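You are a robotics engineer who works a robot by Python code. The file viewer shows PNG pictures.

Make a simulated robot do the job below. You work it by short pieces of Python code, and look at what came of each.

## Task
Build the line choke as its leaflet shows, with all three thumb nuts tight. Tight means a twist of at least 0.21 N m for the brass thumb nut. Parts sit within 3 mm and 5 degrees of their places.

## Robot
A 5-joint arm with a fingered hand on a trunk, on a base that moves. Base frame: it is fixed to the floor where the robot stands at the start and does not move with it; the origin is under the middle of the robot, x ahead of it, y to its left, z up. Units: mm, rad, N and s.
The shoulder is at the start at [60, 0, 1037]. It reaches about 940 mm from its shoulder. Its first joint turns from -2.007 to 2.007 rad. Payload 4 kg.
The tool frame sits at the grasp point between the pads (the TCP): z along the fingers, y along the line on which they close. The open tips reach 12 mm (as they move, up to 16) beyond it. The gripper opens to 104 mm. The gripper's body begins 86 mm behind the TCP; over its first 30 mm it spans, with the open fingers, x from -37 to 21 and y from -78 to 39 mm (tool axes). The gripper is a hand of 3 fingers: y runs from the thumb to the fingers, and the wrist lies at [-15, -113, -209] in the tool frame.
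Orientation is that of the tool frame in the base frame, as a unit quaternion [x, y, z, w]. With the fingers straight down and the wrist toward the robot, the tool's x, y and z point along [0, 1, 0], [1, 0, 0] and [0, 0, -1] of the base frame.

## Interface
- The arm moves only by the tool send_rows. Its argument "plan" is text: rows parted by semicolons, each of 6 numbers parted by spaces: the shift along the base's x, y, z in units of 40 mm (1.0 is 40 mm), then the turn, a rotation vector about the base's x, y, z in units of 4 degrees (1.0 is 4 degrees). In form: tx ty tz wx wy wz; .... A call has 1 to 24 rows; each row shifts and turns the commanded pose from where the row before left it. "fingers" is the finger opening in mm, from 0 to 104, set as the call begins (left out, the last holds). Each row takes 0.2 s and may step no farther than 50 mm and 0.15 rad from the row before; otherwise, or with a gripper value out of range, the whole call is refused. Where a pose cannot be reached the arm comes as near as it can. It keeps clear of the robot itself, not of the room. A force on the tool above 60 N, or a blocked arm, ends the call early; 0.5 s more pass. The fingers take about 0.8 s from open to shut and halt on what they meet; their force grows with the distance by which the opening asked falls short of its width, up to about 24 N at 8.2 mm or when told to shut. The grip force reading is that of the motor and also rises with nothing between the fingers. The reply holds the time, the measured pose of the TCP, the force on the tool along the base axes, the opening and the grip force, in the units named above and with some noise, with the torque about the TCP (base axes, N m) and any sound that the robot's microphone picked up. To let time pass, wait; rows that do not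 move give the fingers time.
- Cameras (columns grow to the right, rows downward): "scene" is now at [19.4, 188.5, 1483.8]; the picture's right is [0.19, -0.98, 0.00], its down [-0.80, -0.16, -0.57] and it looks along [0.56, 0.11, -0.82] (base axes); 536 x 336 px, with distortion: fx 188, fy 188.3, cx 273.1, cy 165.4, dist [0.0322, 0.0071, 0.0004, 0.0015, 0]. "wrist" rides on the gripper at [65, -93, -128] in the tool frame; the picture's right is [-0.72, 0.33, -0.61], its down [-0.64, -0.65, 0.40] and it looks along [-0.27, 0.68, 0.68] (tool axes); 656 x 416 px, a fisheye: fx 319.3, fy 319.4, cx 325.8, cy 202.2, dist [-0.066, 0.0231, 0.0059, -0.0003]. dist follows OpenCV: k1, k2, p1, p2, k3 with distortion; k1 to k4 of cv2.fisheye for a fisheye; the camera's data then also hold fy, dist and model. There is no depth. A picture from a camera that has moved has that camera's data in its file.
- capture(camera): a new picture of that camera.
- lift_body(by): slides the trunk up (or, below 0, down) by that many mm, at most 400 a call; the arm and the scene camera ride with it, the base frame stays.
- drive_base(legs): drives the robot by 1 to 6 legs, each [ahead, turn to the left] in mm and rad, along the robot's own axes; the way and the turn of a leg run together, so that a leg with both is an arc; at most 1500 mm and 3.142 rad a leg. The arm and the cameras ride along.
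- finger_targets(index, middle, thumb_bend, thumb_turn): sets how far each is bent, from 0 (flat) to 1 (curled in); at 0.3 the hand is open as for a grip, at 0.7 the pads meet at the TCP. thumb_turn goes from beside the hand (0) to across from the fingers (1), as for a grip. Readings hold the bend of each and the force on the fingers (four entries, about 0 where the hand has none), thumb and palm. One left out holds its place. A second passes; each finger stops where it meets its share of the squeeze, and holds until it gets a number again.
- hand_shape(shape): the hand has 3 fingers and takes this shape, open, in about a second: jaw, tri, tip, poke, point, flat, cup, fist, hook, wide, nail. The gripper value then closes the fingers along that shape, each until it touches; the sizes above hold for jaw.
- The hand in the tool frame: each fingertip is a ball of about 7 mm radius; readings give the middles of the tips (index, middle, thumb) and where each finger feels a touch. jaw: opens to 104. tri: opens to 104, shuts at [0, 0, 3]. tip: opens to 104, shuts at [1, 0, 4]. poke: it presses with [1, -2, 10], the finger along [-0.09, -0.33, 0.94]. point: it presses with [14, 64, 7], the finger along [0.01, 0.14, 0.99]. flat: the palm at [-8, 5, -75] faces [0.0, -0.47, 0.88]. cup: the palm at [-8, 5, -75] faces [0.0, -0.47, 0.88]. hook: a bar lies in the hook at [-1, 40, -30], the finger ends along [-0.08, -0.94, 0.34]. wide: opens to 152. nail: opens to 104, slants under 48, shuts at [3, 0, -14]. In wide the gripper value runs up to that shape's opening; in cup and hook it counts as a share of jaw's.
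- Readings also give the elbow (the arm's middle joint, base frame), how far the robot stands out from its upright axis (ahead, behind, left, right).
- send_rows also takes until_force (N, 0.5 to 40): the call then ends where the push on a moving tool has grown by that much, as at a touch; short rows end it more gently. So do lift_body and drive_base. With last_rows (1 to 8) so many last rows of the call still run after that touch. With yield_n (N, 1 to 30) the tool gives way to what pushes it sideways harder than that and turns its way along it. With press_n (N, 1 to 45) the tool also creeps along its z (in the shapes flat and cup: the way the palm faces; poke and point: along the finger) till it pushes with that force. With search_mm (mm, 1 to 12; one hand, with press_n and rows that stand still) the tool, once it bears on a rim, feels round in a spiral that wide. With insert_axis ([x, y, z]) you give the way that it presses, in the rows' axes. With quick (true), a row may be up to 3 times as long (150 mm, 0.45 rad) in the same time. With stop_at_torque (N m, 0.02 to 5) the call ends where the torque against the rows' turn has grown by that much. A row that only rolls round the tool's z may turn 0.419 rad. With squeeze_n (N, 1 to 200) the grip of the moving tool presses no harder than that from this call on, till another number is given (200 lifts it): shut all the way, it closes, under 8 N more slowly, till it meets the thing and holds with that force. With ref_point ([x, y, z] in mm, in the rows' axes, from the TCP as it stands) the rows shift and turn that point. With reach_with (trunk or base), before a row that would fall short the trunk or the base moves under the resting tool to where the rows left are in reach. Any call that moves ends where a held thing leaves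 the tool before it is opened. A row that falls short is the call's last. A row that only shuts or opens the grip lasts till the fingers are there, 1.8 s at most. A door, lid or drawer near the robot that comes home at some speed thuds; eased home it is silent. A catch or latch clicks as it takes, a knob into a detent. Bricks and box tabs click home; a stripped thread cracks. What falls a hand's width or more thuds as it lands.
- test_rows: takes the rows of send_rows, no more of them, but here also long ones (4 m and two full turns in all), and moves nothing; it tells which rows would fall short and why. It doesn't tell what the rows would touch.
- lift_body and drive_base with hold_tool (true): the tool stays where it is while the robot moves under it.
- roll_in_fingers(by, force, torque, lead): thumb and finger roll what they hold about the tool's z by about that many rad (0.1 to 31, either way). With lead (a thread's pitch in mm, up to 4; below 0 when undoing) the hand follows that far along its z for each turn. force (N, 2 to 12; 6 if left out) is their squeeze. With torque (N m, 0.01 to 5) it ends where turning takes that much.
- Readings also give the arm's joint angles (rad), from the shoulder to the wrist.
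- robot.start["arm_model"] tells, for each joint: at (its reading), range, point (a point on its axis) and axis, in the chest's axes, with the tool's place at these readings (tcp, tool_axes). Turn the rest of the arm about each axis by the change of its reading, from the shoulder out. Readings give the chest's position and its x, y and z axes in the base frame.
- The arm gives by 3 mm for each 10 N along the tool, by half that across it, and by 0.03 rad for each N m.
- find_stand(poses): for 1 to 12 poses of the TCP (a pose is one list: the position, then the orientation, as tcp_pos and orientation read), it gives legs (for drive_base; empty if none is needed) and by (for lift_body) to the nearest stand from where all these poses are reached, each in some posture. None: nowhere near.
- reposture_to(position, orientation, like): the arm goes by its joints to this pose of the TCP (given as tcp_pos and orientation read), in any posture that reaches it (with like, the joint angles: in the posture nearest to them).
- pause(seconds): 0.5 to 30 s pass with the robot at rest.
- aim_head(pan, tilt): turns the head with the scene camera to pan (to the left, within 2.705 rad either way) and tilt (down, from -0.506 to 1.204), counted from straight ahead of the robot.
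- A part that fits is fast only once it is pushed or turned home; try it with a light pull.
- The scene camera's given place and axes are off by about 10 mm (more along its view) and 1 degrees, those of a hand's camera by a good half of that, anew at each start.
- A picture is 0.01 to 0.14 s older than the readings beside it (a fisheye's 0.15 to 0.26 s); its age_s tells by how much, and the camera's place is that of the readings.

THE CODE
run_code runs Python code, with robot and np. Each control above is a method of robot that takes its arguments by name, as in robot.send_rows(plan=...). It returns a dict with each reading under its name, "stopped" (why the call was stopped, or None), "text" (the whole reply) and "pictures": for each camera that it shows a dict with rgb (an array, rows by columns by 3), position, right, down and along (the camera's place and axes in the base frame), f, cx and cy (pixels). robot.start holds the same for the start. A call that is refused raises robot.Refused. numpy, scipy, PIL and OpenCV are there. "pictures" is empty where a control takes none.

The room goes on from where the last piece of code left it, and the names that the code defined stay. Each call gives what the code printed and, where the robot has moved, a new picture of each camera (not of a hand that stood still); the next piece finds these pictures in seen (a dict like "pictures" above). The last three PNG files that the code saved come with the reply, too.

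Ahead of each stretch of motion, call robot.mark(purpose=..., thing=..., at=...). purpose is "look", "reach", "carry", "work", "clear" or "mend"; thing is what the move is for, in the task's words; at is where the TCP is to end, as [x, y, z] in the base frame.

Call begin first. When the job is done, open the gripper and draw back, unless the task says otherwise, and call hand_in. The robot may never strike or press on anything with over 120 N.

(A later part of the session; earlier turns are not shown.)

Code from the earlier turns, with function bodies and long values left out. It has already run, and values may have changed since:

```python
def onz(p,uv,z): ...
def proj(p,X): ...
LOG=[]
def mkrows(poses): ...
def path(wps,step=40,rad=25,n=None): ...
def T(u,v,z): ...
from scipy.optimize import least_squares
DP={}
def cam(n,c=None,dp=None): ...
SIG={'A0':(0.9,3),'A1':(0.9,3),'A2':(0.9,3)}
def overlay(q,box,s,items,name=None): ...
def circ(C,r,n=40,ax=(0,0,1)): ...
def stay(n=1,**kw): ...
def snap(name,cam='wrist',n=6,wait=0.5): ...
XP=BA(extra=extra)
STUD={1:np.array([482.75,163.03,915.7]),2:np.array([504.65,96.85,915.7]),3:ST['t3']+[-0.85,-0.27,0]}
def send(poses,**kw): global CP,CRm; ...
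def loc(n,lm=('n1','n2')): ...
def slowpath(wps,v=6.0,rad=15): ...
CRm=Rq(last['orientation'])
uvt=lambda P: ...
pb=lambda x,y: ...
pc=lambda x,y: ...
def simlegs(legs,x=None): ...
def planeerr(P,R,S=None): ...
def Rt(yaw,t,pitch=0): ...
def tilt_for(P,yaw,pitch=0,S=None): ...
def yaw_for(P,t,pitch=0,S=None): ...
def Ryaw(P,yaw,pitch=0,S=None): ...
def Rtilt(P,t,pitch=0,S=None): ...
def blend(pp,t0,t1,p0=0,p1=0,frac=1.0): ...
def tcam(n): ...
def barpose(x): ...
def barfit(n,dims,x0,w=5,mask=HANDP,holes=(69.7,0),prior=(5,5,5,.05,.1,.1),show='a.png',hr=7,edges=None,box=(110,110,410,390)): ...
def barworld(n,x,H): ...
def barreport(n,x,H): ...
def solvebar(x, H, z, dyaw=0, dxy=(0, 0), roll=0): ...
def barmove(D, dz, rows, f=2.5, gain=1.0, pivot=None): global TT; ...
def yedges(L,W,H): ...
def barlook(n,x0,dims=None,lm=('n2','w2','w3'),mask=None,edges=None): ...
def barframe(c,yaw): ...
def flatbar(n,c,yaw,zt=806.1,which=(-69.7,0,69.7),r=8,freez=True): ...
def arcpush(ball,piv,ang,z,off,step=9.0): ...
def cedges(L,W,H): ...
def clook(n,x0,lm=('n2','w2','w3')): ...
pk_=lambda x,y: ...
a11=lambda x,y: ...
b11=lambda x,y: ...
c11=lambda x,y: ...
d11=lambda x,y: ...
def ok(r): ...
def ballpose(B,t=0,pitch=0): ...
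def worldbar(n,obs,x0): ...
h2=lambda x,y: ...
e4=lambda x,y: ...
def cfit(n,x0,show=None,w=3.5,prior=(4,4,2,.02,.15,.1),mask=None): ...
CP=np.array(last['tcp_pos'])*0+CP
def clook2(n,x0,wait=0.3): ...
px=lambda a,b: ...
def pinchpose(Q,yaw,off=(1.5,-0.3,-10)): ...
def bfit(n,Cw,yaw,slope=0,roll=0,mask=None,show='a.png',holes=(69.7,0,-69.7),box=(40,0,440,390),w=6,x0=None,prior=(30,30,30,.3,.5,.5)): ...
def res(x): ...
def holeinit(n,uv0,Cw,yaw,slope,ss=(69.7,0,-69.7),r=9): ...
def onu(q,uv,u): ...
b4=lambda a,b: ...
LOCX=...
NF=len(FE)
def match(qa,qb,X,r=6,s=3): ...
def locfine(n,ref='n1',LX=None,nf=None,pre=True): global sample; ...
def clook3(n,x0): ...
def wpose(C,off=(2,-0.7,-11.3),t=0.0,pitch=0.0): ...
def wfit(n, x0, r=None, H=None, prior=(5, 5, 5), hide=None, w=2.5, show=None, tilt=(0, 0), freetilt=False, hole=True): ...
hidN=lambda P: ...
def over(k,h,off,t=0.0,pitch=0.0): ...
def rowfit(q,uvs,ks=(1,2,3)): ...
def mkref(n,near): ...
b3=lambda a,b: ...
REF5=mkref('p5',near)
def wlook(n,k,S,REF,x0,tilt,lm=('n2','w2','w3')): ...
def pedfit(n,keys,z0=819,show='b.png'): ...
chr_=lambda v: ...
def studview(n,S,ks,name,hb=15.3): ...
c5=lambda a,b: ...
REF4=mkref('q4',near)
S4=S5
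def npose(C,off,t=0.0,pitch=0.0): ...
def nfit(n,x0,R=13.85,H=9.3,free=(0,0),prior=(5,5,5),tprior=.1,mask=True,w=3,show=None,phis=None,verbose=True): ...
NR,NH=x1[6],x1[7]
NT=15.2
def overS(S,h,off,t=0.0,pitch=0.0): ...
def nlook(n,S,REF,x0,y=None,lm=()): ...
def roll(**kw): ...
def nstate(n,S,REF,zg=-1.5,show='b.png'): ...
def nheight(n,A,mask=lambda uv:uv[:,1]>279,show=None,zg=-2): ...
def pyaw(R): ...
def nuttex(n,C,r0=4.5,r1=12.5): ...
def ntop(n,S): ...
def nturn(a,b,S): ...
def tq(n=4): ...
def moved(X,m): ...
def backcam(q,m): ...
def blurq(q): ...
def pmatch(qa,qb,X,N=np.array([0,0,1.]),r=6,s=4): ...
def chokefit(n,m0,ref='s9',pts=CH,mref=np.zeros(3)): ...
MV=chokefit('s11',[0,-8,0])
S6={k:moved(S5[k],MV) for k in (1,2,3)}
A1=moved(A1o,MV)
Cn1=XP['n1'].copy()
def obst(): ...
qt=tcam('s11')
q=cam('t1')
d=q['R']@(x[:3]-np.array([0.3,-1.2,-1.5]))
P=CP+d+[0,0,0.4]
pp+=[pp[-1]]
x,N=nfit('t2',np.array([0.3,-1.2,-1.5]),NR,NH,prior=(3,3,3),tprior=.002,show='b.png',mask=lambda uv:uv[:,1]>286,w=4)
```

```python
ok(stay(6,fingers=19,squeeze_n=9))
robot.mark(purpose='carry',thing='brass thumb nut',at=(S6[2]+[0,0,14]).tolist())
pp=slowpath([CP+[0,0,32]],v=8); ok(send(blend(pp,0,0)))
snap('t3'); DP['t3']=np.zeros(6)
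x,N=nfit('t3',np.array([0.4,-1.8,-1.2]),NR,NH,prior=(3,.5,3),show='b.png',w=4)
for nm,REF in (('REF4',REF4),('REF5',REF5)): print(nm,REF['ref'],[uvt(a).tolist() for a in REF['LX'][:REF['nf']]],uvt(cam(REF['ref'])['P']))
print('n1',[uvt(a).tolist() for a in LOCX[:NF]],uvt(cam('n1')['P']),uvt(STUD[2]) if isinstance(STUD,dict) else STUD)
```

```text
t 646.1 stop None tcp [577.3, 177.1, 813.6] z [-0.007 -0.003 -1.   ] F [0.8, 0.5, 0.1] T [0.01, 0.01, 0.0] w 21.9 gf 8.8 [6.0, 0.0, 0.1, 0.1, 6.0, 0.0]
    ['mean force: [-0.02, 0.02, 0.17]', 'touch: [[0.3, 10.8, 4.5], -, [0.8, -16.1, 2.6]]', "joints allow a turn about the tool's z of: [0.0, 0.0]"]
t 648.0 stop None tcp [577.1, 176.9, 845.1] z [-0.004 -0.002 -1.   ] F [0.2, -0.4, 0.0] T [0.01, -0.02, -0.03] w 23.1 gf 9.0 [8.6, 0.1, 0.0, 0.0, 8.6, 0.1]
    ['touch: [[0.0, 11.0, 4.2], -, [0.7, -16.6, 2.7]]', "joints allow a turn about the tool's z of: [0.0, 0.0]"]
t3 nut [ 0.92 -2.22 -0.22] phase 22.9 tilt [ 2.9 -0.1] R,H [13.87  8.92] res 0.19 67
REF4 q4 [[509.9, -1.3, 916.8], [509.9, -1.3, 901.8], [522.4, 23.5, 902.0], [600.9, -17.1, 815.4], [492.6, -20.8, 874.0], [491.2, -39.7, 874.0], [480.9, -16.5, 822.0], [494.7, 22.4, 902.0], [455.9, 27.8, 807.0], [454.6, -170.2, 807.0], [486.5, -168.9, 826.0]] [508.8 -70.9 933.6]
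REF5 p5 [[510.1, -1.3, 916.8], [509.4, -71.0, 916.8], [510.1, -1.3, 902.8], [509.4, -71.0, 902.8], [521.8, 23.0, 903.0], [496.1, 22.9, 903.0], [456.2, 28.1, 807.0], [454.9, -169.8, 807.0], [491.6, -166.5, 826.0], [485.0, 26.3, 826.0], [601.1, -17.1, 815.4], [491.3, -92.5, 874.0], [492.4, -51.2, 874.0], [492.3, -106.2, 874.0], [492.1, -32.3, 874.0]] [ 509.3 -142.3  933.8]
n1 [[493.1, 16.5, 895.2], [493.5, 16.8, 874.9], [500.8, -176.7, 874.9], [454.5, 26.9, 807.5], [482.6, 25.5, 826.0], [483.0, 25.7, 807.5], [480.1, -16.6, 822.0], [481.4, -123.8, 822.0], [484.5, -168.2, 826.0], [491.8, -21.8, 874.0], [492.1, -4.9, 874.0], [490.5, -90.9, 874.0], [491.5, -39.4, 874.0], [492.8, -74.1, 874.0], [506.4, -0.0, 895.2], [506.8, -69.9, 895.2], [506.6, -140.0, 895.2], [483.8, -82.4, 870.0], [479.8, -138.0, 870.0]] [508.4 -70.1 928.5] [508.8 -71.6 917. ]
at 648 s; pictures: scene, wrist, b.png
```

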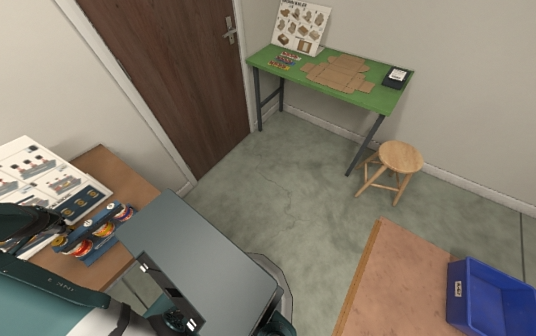

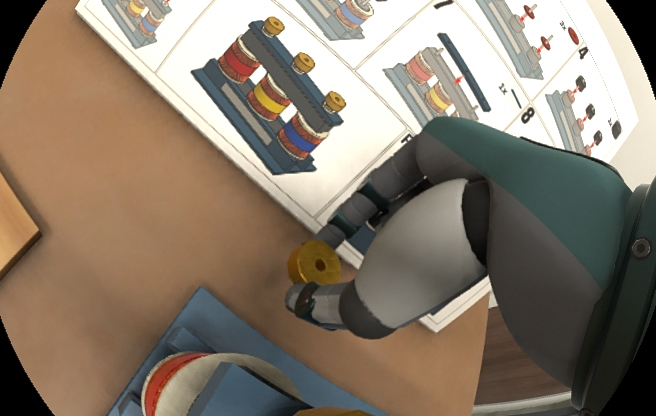

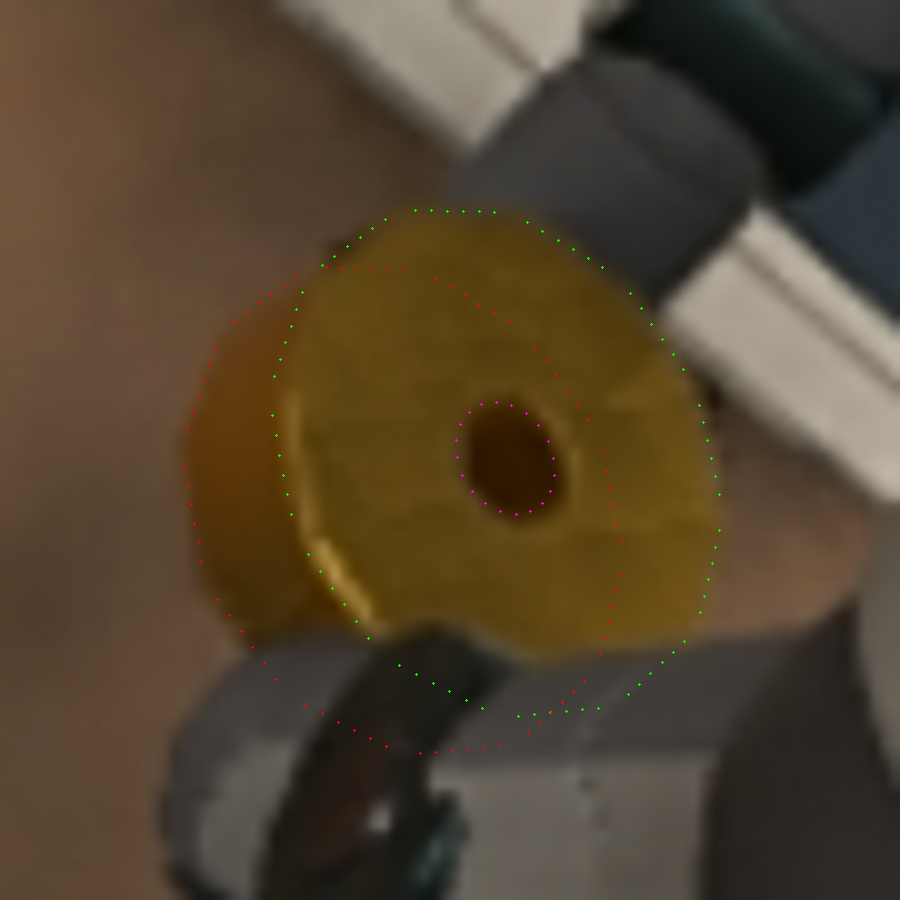

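```python
xn=np.array([0.5,-2.0,-0.8]); NB=xn+[0,0,NT]
P,R=overS(S6[2],3.5,NB); P=P-T(-0.7,0.7,1.2); print(uvt(P))
pp=path([np.r_[CP[:2],944],np.r_[P[:2],944],P],step=16,rad=22); pp+=[pp[-1]]*2
print([uvt(p).tolist() for p in pp])
ok(send(blend(pp,0,0)))
def onchoke(X): a=uvt(X); return 450<a[0]<566 and -180<a[1]<32
def locm(n,REF,m,show=None):
    """camera pose from the leaflet, then refined by choke features of a picture taken before the choke slid"""
    LX=np.array(REF['LX']); nf=REF['nf']; on=np.array([i<nf and onchoke(X) for i,X in enumerate(LX)])
    keep=on|(np.arange(len(LX))>=nf); LX=LX[keep]; on=on[keep]
    qa=blurq(cam(REF['ref'])); qb=blurq(cam(n)); qc=backcam(qb,m)
    M=[pmatch(qa,qc,X,s=3) if o else match(qa,qb,X) for X,o in zip(LX,on)]
    uv=np.array([a[0] for a in M]); sc=np.array([a[1] for a in M]); good=sc>.93; LB=np.where(on[:,None],moved(LX,m),LX); w=np.where(on,1,.5)[:,None]/.15
    def res(x):
        z=((proj(cam(n,None,x),LB)-uv)*w)[good].ravel(); return np.r_[z/(1+z*z/2)**.35,x[:3]/2,x[3:]/5]
    s=least_squares(res,DP[n]); old=cam(n)['P']; DP[n]=s.x; e=proj(cam(n),LB)-uv
    print(n,'good',good[on].sum(),good[~on].sum(),'shift',uvt(cam(n)['P']-old),'rms near %.2f far %.2f'%(np.sqrt((e[on&good]**2).mean()),np.sqrt((e[~on&good]**2).mean())),'near e',e[on&good].round(1).tolist())
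SIG['t4']=(1.5,4.0); q=loc('t4',()); print(uvt(cam('t4')['P']))
x,N=nfit('t4',xn,NR,NH,prior=(5,.3,5),show='b.png',w=4)
```

```text
[512.1 -79.6 933.5]
[[603.7, -18.0, 854.0], [603.7, -18.0, 869.3], [603.7, -18.0, 884.7], [603.7, -18.0, 900.0], [603.7, -18.0, 915.3], [602.8, -18.6, 930.5], [595.0, -23.9, 941.8], [582.5, -32.2, 944.0], [569.8, -40.8, 944.0], [557.1, -49.3, 944.0], [544.4, -57.9, 944.0], [531.7, -66.4, 944.0], [519.0, -74.9, 943.2], [512.1, -79.6, 938.6], [512.1, -79.6, 933.5], [512.1, -79.6, 933.5], [512.1, -79.6, 933.5]]
t 651.7 stop None tcp [509.1, 90.3, 932.6] z [-0.004 -0.002 -1.   ] F [0.3, 0.1, -0.2] T [0.0, -0.05, 0.02] w 23.1 gf 9.2 [8.6, 0.0, 0.0, 0.1, 8.7, 0.1]
    ['mean force: [-0.24, -0.03, -0.61]', 'touch: [[-0.4, 10.3, 4.1], -, [0.9, -15.7, 2.9]]', "joints allow a turn about the tool's z of: [0.0, 0.0]"]
t4 79 dp [ 0.038  0.006  0.238  1.064 -0.798 -1.72 ] rms 0.12678068232083806
[511.4 -78.8 933. ]
t4 nut [ 2.25 -3.87 -2.6 ] phase 19.4 tilt [1.7 2.1] R,H [13.87  8.92] res 0.15 68
at 652 s; pictures: scene, wrist, b.png
```

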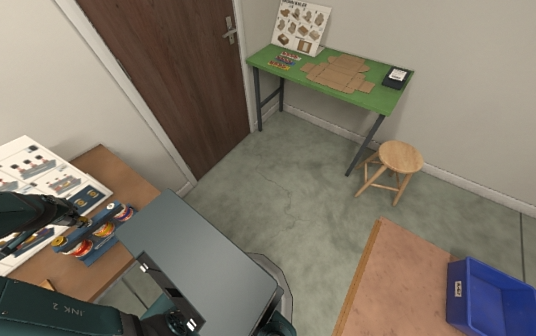

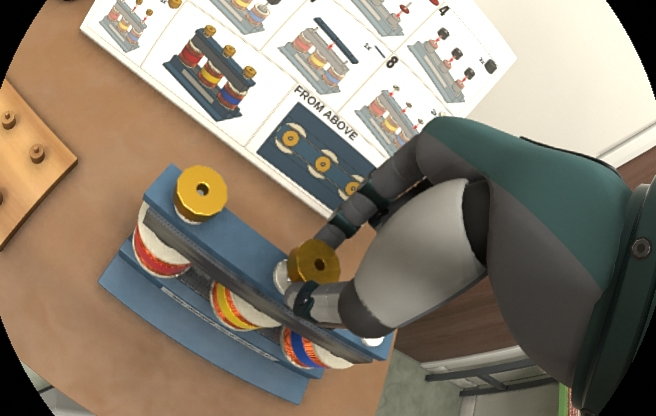

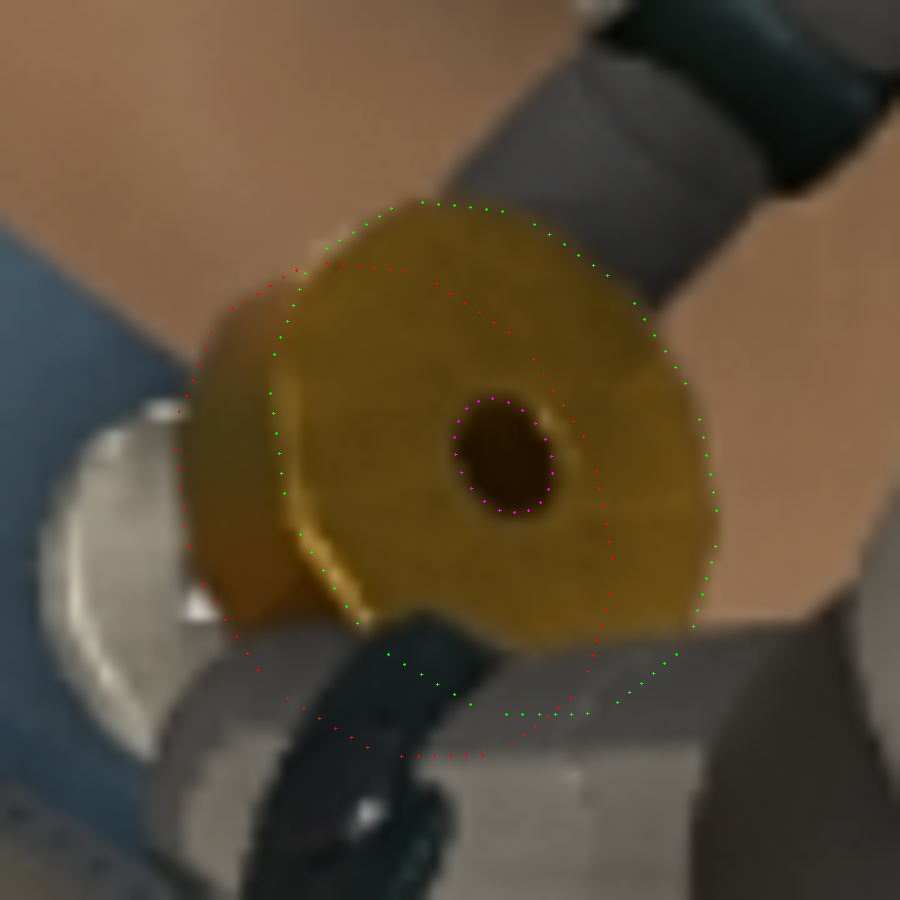

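```python
for l in LOG:
    if l['time_s']>547 and l.get('touch') and l['touch'][0] and l['touch'][2]: print(l['time_s'],np.round((np.array(l['touch'][0])+l['touch'][2])/2,2),np.round((np.array(l['fingertips'][0])+l['fingertips'][2])/2,2))
D0=DP['t4'].copy()
for REF in (REF4,dict(ref='n1',LX=LOCX,nf=NF)):
    DP['t4']=D0.copy(); locm('t4',REF,MV); print(uvt(cam('t4')['P']))
DP['t4']=D0.copy(); locm('t4',REF4,MV); q=cam('t4')
for tp in (.002,.1):
    x,N=nfit('t4',np.array([0.6,-2.5,-0.6]),NR,NH,prior=(5,.02,5),tprior=tp,show='b.png',w=3)
    Nb=q['P']+q['R']@(x[:3]-N*NT); print('to go',uvt(S6[2]-Nb),'to S4',uvt(moved(S4[2],MV)-Nb))
x1,N1=nfit('t4',q['R'].T@(np.r_[A1[:2],922.2]-q['P']),NR,NH,prior=(3,3,3),tprior=.002,mask=False); C1=q['P']+q['R']@x1[:3]; print('nut1',uvt(C1),uvt(onz(q,proj(q,C1),922.2)))
overlay(q,(160,155,245,240),12,[(circ(np.r_[A1[:2],905.5],10.73,40),(255,0,0))],'a.png')
overlay(q,(260,230,360,320),10,[(circ(S6[2],2.05,20),(255,0,0)),(circ(S6[2]-[0,0,11.3],10.73,40),(255,0,0)),(circ(S6[2]-[0,0,11.3],3,20),(0,255,0))],'c.png')
```

```text
548.1 [-0.25 -1.35  3.45] [ 0.05 -1.75  2.75]
549.4 [-0.1  -0.8   3.55] [ 0.05 -1.75  2.75]
552.5 [-0.2  -0.7   3.65] [ 0.05 -1.75  2.75]
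553.2 [ 0.1 -0.3  3.6] [ 0.05 -1.75  2.75]
555.7 [-0.05 -1.55  3.95] [ 0.05 -1.75  2.75]
556.1 [ 0.4  -1.7   3.75] [ 0.   -2.05  3.2 ]
624.6 [ 0.05 -0.15  3.5 ] [ 0.55 -0.45  3.5 ]
635.3 [-0.15 -0.65  3.8 ] [-0.3  -1.75  3.4 ]
636.4 [-1.85  0.65  0.75] [2.3  0.65 1.3 ]
646.1 [ 0.55 -2.65  3.55] [-0.25 -3.3   3.55]
648.0 [ 0.35 -2.8   3.45] [ 0.4  -3.4   3.55]
651.7 [ 0.25 -2.7   3.5 ] [ 0.6 -3.2  3.3]
t4 good 7 77 shift [-0.2  0.6  0. ] rms near 0.20 far 0.53 near e [[-0.1, -0.1], [0.6, -0.1], [-0.2, -0.1], [0.0, 0.1], [-0.3, 0.1], [0.0, -0.0], [-0.1, -0.1]]
[511.3 -78.2 933. ]
t4 good 13 72 shift [-0.7 -0.1 -0.3] rms near 0.34 far 0.35 near e [[0.0, 0.0], [-0.4, 0.1], [-0.1, 0.1], [0.1, -0.2], [-0.2, 0.0], [0.5, 0.0], [-0.0, -0.2], [0.7, 0.1], [-0.3, -0.4], [0.0, -0.0], [-0.3, -0.5], [1.0, 0.6], [-0.3, -0.3]]
[510.7 -78.9 932.7]
t4 good 7 77 shift [-0.2  0.6  0. ] rms near 0.20 far 0.53 near e [[-0.1, -0.1], [0.6, -0.1], [-0.2, -0.1], [0.0, 0.1], [-0.3, 0.1], [0.0, -0.0], [-0.1, -0.1]]
t4 nut [ 1.31 -2.51 -0.51] phase 21.3 tilt [ 0.1 -0. ] R,H [13.88  8.92] res 0.18 68
to go [ 0.6 -1.5 -1.5] to S4 [ 0.6 -1.5 -1.5]
t4 nut [ 1.44 -2.5  -0.55] phase 20.6 tilt [2.  0.2] R,H [13.87  8.92] res 0.17 63
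to go [ 0.7 -1.1 -1.5] to S4 [ 0.7 -1.1 -1.5]
t4 nut [69.58 -4.73 11.39] phase 24.8 tilt [-0.   0.1] R,H [13.87  8.92] res 0.20 102
nut1 [509.9  -8.5 921.5] [509.5  -8.5 922.2]
at 652 s; pictures: b.png, a.png, c.png
```

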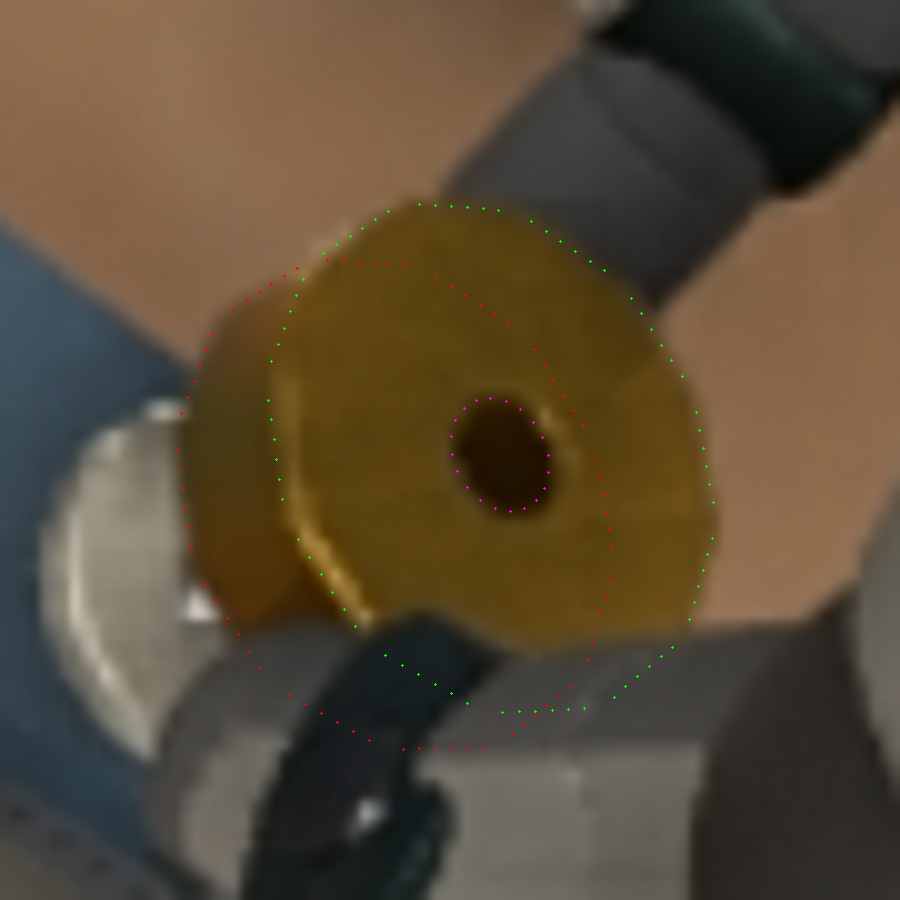

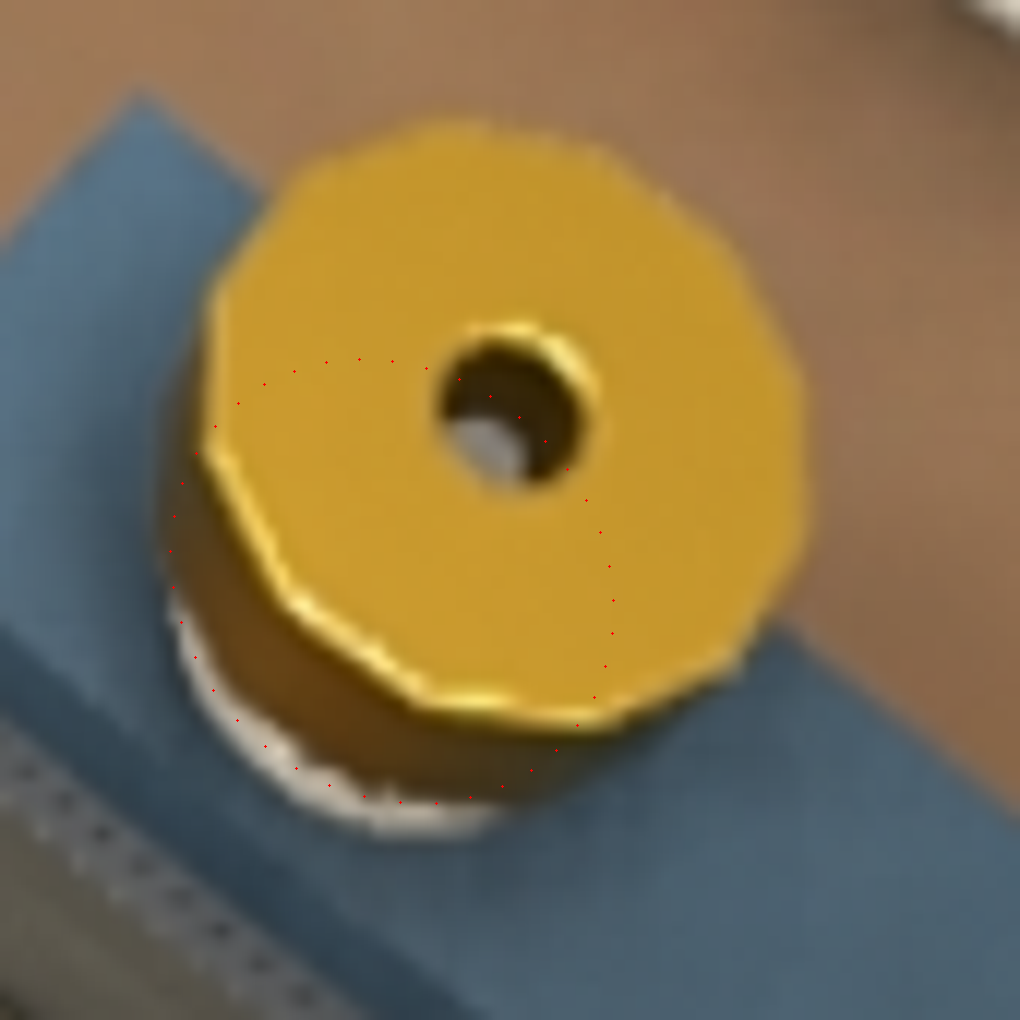

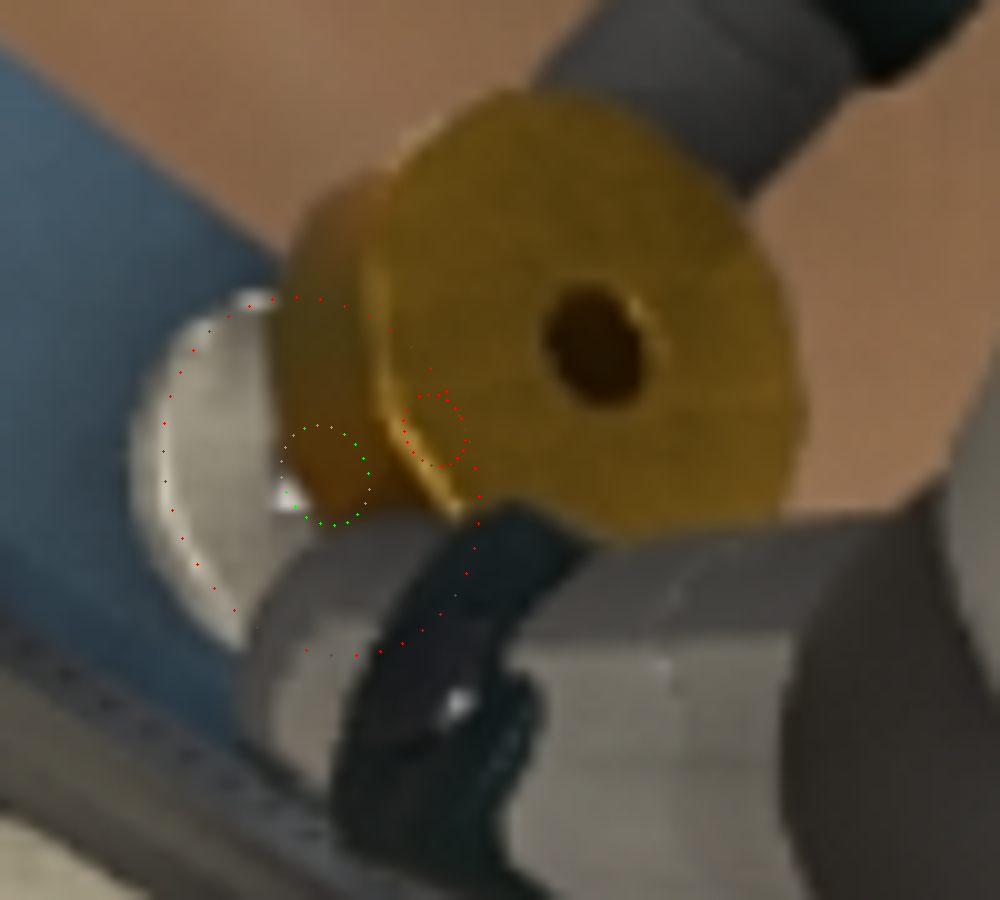

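```python
P=CP+T(1.5,-1.4,0.0); ok(send([(P,Rtilt(P,0))]*3))
def nlook2(n,S,REF,xn,m):
    SIG[n]=(1.5,4.0); q=loc(n,()); P0=cam(n)['P']; locm(n,REF,m); q=cam(n); print('P leaflet',uvt(P0),'P fine',uvt(q['P']),'CP',uvt(CP))
    x,N=nfit(n,np.array(xn),NR,NH,prior=(5,.02,5),tprior=.05,show='b.png',w=3)
    Nb=q['P']+q['R']@(x[:3]-N*NT); print('to go',uvt(S-Nb))
    c=proj(q,S).round().astype(int)
    overlay(q,(c[0]-45,c[1]-45,c[0]+55,c[1]+45),9,[(circ(S,2.05,20),(255,0,0)),(circ(S-[0,0,11.3],10.73,40),(255,0,0)),(circ(S-[0,0,11.3],3,20),(0,255,0)),(circ(Nb,3,20),(0,255,255))],'a.png')
    return x,S-Nb
x,g=nlook2('t5',S6[2],REF4,(1.8,-3.2,-1.5),MV)
```

```text
t 652.4 stop None tcp [511.3, 88.9, 934.2] z [-0.004 -0.005 -1.   ] F [0.1, -0.1, -0.2] T [-0.02, 0.02, 0.0] w 23.1 gf 9.0 [8.5, 0.0, 0.0, 0.0, 8.6, 0.1]
    ['mean force: [0.16, -0.72, -1.05]', 'touch: [[0.6, 11.0, 3.7], -, [1.1, -16.1, 2.2]]', "joints allow a turn about the tool's z of: [0.0, 0.0]"]
t5 76 dp [-0.173  0.923 -1.219 -1.186  0.902  1.363] rms 0.12958978447219924
t5 good 8 77 shift [-0.2  0.6 -0. ] rms near 0.34 far 0.61 near e [[0.1, -0.1], [-0.4, -0.0], [1.1, 0.5], [-0.0, -0.1], [0.0, -0.0], [-0.1, 0.1], [-0.1, -0.5], [-0.0, -0.1]]
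P leaflet [513.5 -80.6 932.6] P fine [513.3 -80.  932.6] CP [513.6 -81.  933.5]
t5 nut [ 1.79 -3.2  -1.53] phase 19.6 tilt [2.  0.8] R,H [13.87  8.92] res 0.18 63
to go [-0.5  0.3 -2.1]
at 652 s; pictures: scene, wrist, b.png, a.png
```

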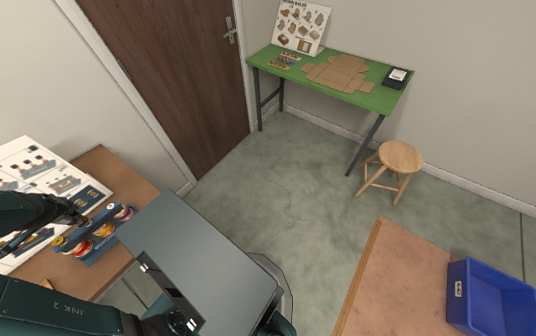

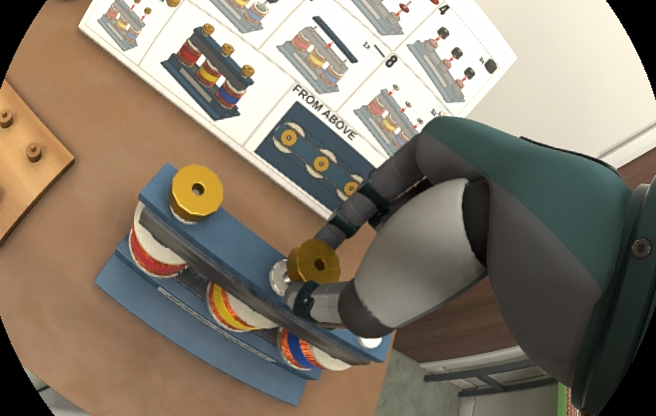

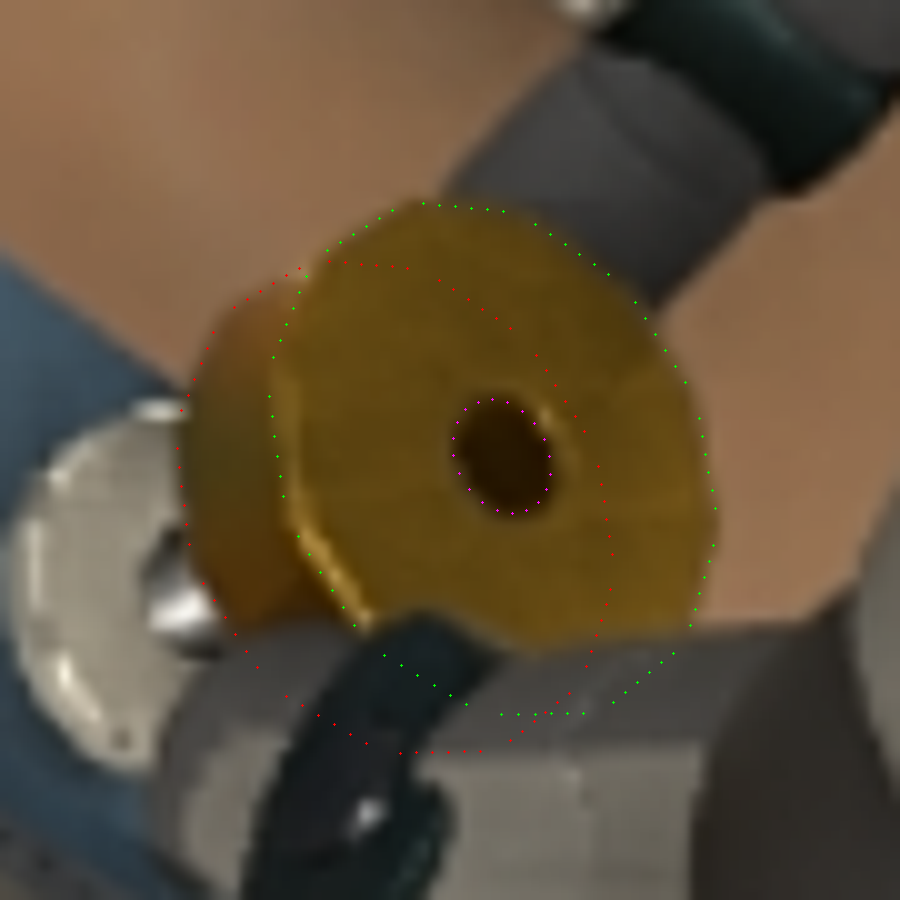

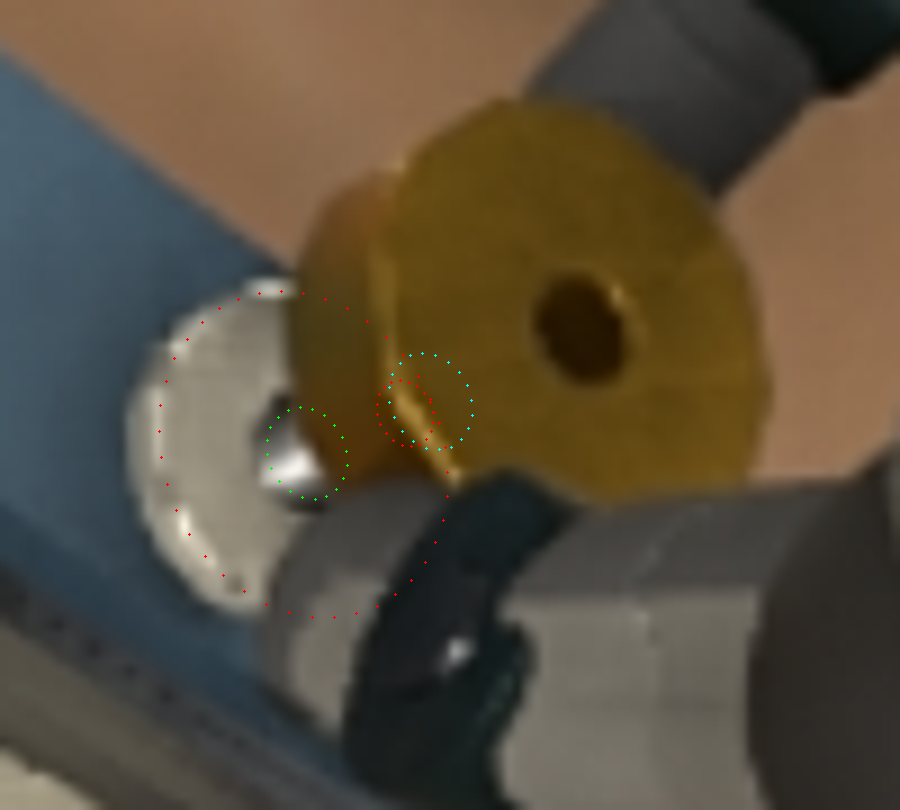

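```python
P=CP+T(-0.4,0.3,0)
pp=[P-[0,0,k] for k in np.arange(0.5,10,1.0)]
r=send(blend(pp,0,0),until_force=2.5); print(r['fingertips'])
snap('t6'); SIG['t6']=(1.5,4.0); loc('t6',()); locm('t6',REF4,MV)
A2=S6[2].copy(); C=nheight('t6',A2,show='b.png')
```

```text
t 654.9 stop stopped in row 10: the force on the tool changed by as much as was asked; the commanded pose now lies on the row's line, as far along as the tool got tcp [510.3, 88.2, 924.5] z [-0.004 -0.005 -1.   ] F [-1.0, 0.5, -1.1] T [0.03, 0.0, 0.02] w 23.2 gf 9.1 [8.1, 0.1, 0.0, 0.0, 8.8, 0.1]
    ['touch: [[0.0, 10.7, 4.3], -, [1.3, -16.6, 3.2]]', "joints allow a turn about the tool's z of: [0.0, 0.0]", "stopped in row 10: the force on the tool changed by as much as was asked; the commanded pose now lies on the row's line, as far along as the tool got"]
[[1.0, 14.5, 3.9], [-8.0, -2.1, -59.5], [0.4, -21.6, 2.7]]
t6 76 dp [-0.027  0.037  0.053 -0.519 -0.137  0.693] rms 0.10189040853308656
t6 good 7 73 shift [-0.2  0.7  0.1] rms near 0.51 far 0.64 near e [[-0.0, -0.1], [1.7, 0.8], [0.3, 0.1], [-0.0, -0.3], [-0.1, 0.1], [-0.1, -0.2], [-0.1, -0.2]]
t6 on axis z 925.11 side -0.26 free fit [507.1 -76.8 928.4] phase 6.3 tool [ 1.1 -3.3 -0.7]
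at 655 s; pictures: scene, wrist, b.png
```

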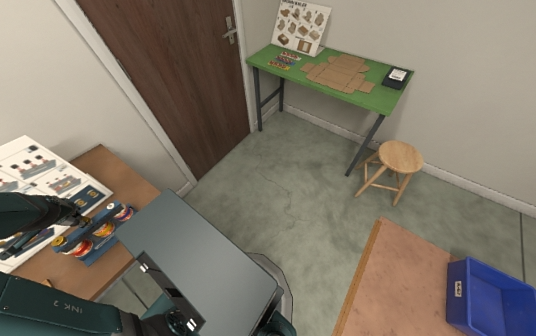

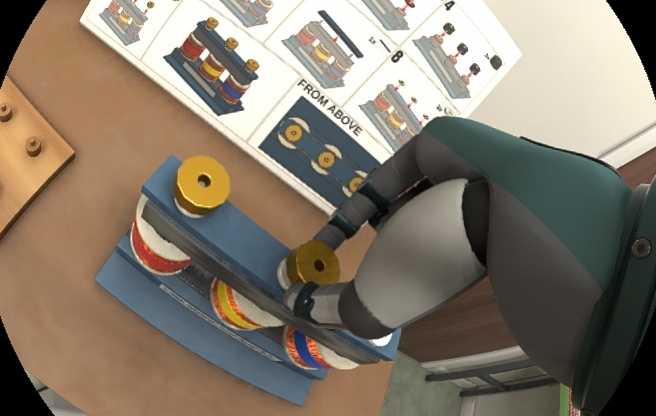

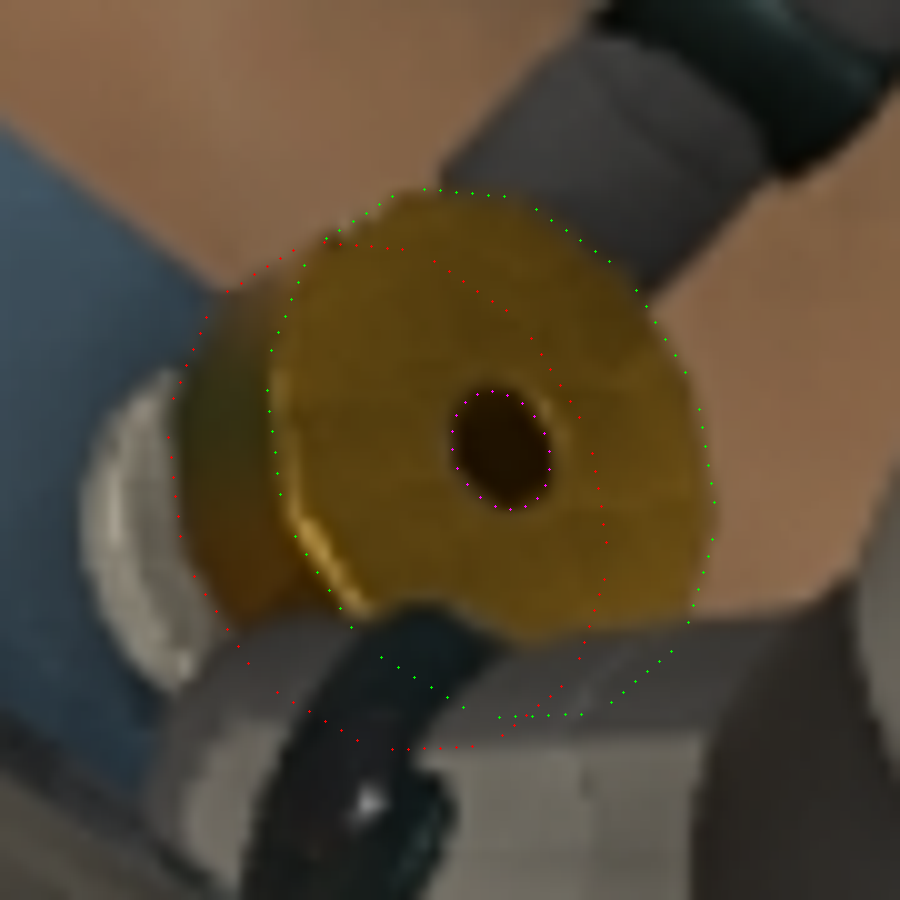

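```python
robot.mark(purpose='work',thing='brass thumb nut',at=(CP-[0,0,4]).tolist())
P=CP-[0,0,0.5]; ok(send([(P,Rtilt(P,0))]))
r=roll(by=6.28,lead=1.2,force=6)
def nchk(n,A,REF,m=None):
    SIG[n]=(1.5,4.0); loc(n,()); locm(n,REF,MV if m is None else m); print('P',uvt(cam(n)['P'])); return nheight(n,A,show='b.png')
C=nchk('t7',A2,REF4)
```

```text
t 655.2 stop None tcp [510.3, 88.2, 924.4] z [-0.004 -0.005 -1.   ] F [-1.2, -0.3, -0.8] T [0.02, 0.01, 0.02] w 23.2 gf 9.0 [8.1, 0.1, 0.0, 0.1, 8.9, 0.0]
    ['touch: [[0.6, 11.6, 4.5], -, [0.8, -17.1, 3.9]]', "joints allow a turn about the tool's z of: [0.0, 0.0]"]
t 675.7 stop None tcp [511.1, 88.0, 922.8] z [-0.004 -0.005 -1.   ] F [-0.3, -0.6, 0.6] T [-0.01, 0.05, -0.03] w 28.8 gf 0.0 [0.0, 0.1, 0.0, 0.1, 0.0, 0.1]
    ['fingers rolled: 6.248', 'strokes: 10']
None [[8.8, 18.3, 4.3], [-7.8, -2.3, -50.9], [-7.9, -24.3, 3.4]]
t7 72 dp [-0.171  0.841  0.142  0.754 -0.016  0.255] rms 0.119020975697707
t7 good 6 73 shift [-0.2  0.8  0.2] rms near 0.14 far 0.58 near e [[-0.0, -0.0], [0.2, 0.1], [-0.1, -0.3], [-0.0, 0.1], [-0.0, -0.1], [-0.0, -0.3]]
P [512.6 -79.6 923. ]
t7 on axis z 923.69 side -0.17 free fit [507.8 -77.2 926. ] phase 13.9 tool [ 1.  -3.3 -0.7]
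at 676 s; pictures: scene, wrist, b.png
```

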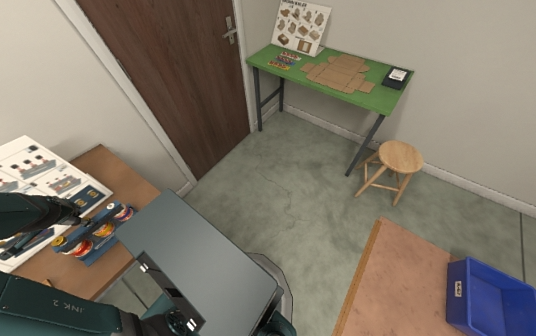

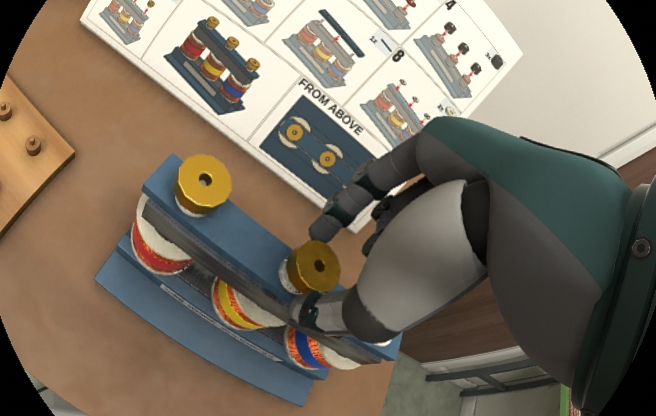

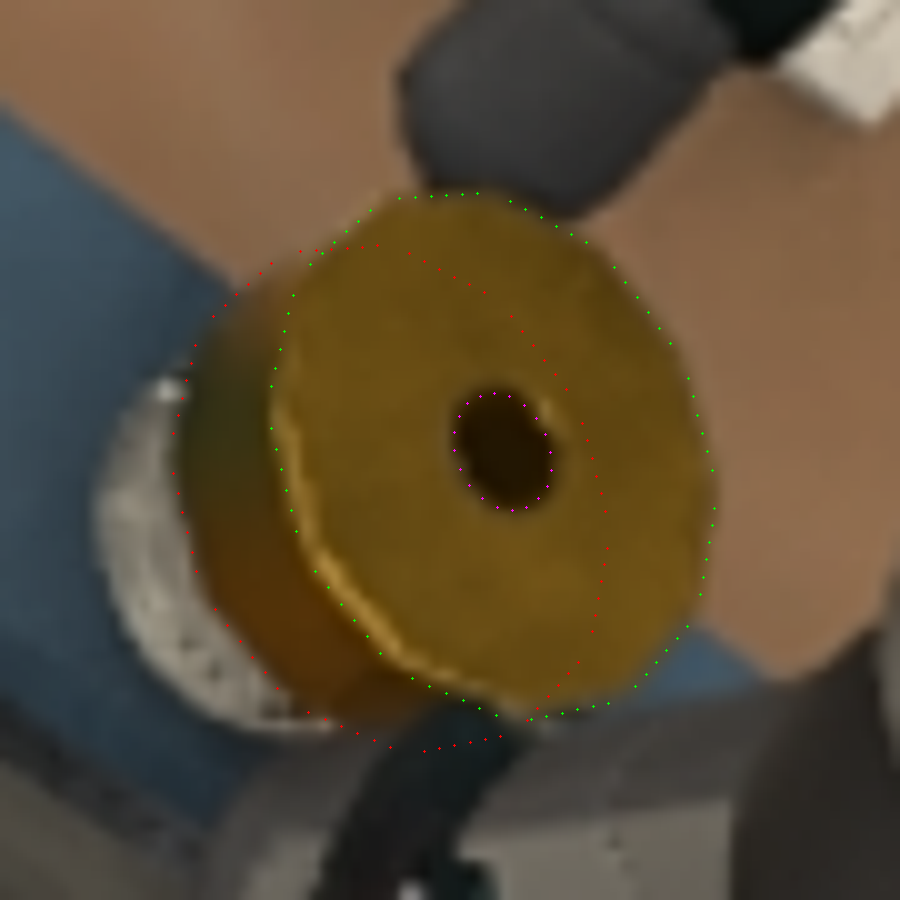

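```python
r=roll(by=20,lead=1.25,force=6)
C=nchk('t8',A2,REF4)
```

```text
t 722.1 stop the wrist has no room to roll tcp [511.0, 87.6, 919.5] z [-0.004 -0.005 -1.   ] F [0.1, -1.0, -0.3] T [0.0, -0.01, -0.04] w 21.6 gf 9.3 [8.7, 0.1, 0.0, 0.0, 8.4, 0.0]
    ['mean force: [0.24, -0.23, -0.01]', 'touch: [[1.4, 11.4, 3.5], -, [0.2, -16.4, 3.5]]', 'fingers rolled: 13.404', 'strokes: 19']
[[1.4, 11.4, 3.5], None, [0.2, -16.4, 3.5]] [[-0.1, 14.9, 4.0], [-9.3, -2.8, -58.4], [-0.9, -21.8, 3.2]]
t8 71 dp [ 0.191  1.131  0.299  0.005 -0.696  1.227] rms 0.112900665733883
t8 good 6 73 shift [-0.2  0.8  0.1] rms near 0.17 far 0.59 near e [[-0.0, -0.0], [0.3, 0.1], [-0.1, -0.4], [-0.1, 0.0], [0.1, -0.3], [-0.2, -0.2]]
P [512.5 -80.  920. ]
t8 on axis z 920.84 side -0.31 free fit [507.1 -76.9 924. ] phase 24.0 tool [ 1.3 -3.4 -0.8]
at 722 s; pictures: scene, wrist, b.png
```

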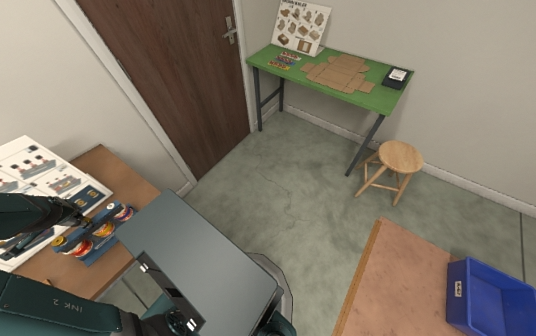

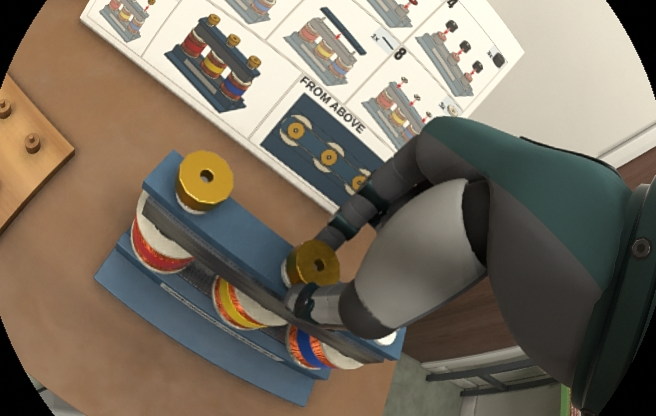

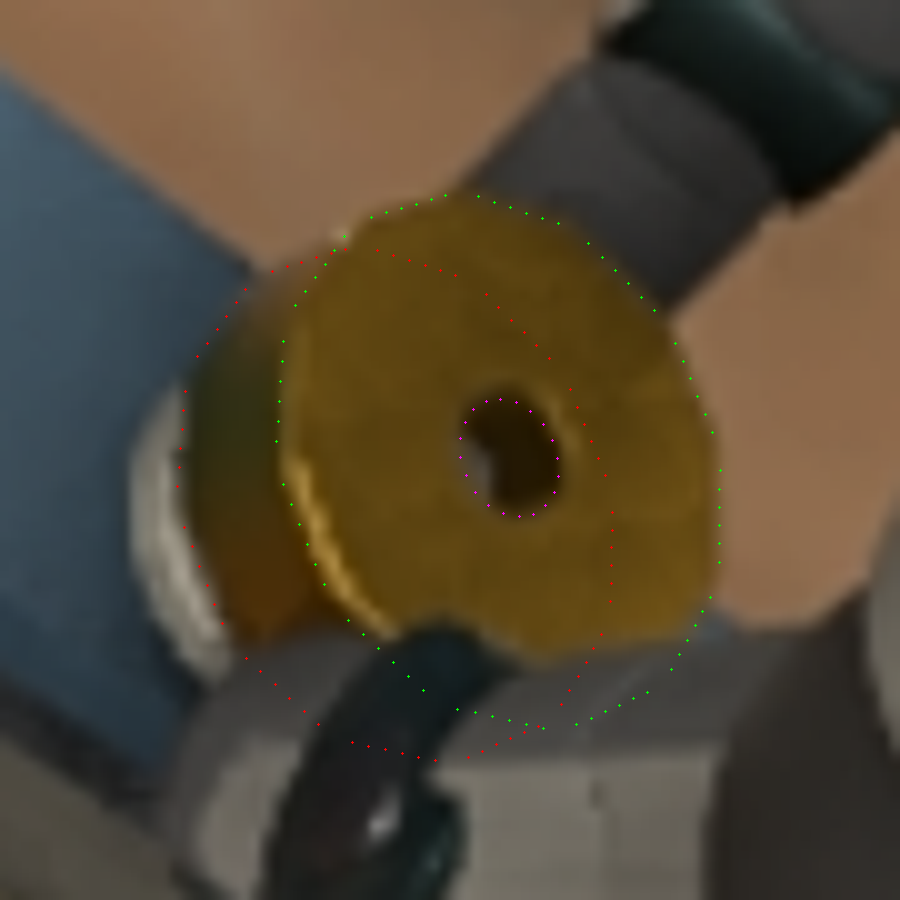

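```python
def twist(off,t0,t1,n,hold=0,**kw):
    """turn the hand about the nut's axis (yaw with a tilt about the pinch line), keeping the tool point off in place"""
    off=np.array(off,float); Cn=CP+CRm@off
    poses=[npose(Cn,off,np.radians(t)) for t in np.linspace(t0,t1,n+1)[1:]]
    return send(poses+[poses[-1]]*hold,**kw)
CRm=Rtilt(CP,0)@np.eye(3) if False else CRm
r=twist((0.5,-3.3,3.5),0,8,5,stop_at_torque=0.22); print(r['fingertips'])
tq(4)
C=nchk('t9',A2,REF4); print('hand yaw',pyaw(cam('t8')['R']),pyaw(cam('t9')['R']))
```

```text
t 724.3 stop None tcp [511.1, 87.1, 920.1] z [-0.004  0.14  -0.99 ] F [0.9, 1.2, 0.3] T [-0.01, 0.0, 0.11] w 20.6 gf 9.0 [10.5, 0.0, 0.0, 0.0, 8.3, 0.0]
    ['touch: [[-0.2, 11.2, 3.5], -, [-0.1, -16.1, 3.1]]', "joints allow a turn about the tool's z of: [0.0, 0.0]"]
[[-0.1, 14.9, 4.0], [-9.6, -1.5, -59.6], [-1.2, -22.6, 3.5]]
Tz [0.11 0.14 0.13 0.12 0.1 ] mean T [0.004 0.002 0.12 ] F [ 1.5 -0.1  0.1] ff [10.5, 0.0, 0.0, 0.0, 8.8, 0.1] tips [-0.1, 14.9, 4.0] [0.2, -21.9, 2.9]
t9 79 dp [-0.683 -0.163 -0.307 -0.77  -0.192 -1.22 ] rms 0.09209001463131064
t9 good 7 82 shift [-0.2  0.7  0.2] rms near 0.33 far 0.48 near e [[-0.0, -0.1], [0.1, -0.2], [-0.3, 0.0], [-0.6, 0.0], [-0.0, 0.1], [-0.1, -0.6], [-0.1, -0.8]]
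P [511.9 -80.6 920.6]
t9 on axis z 921.06 side -0.16 free fit [508.2 -77.4 923.1] phase 24.0 tool [ 1.5 -3.  -0.2]
hand yaw 15.983037213293887 4.407830625312218
at 726 s; pictures: scene, wrist, b.png
```

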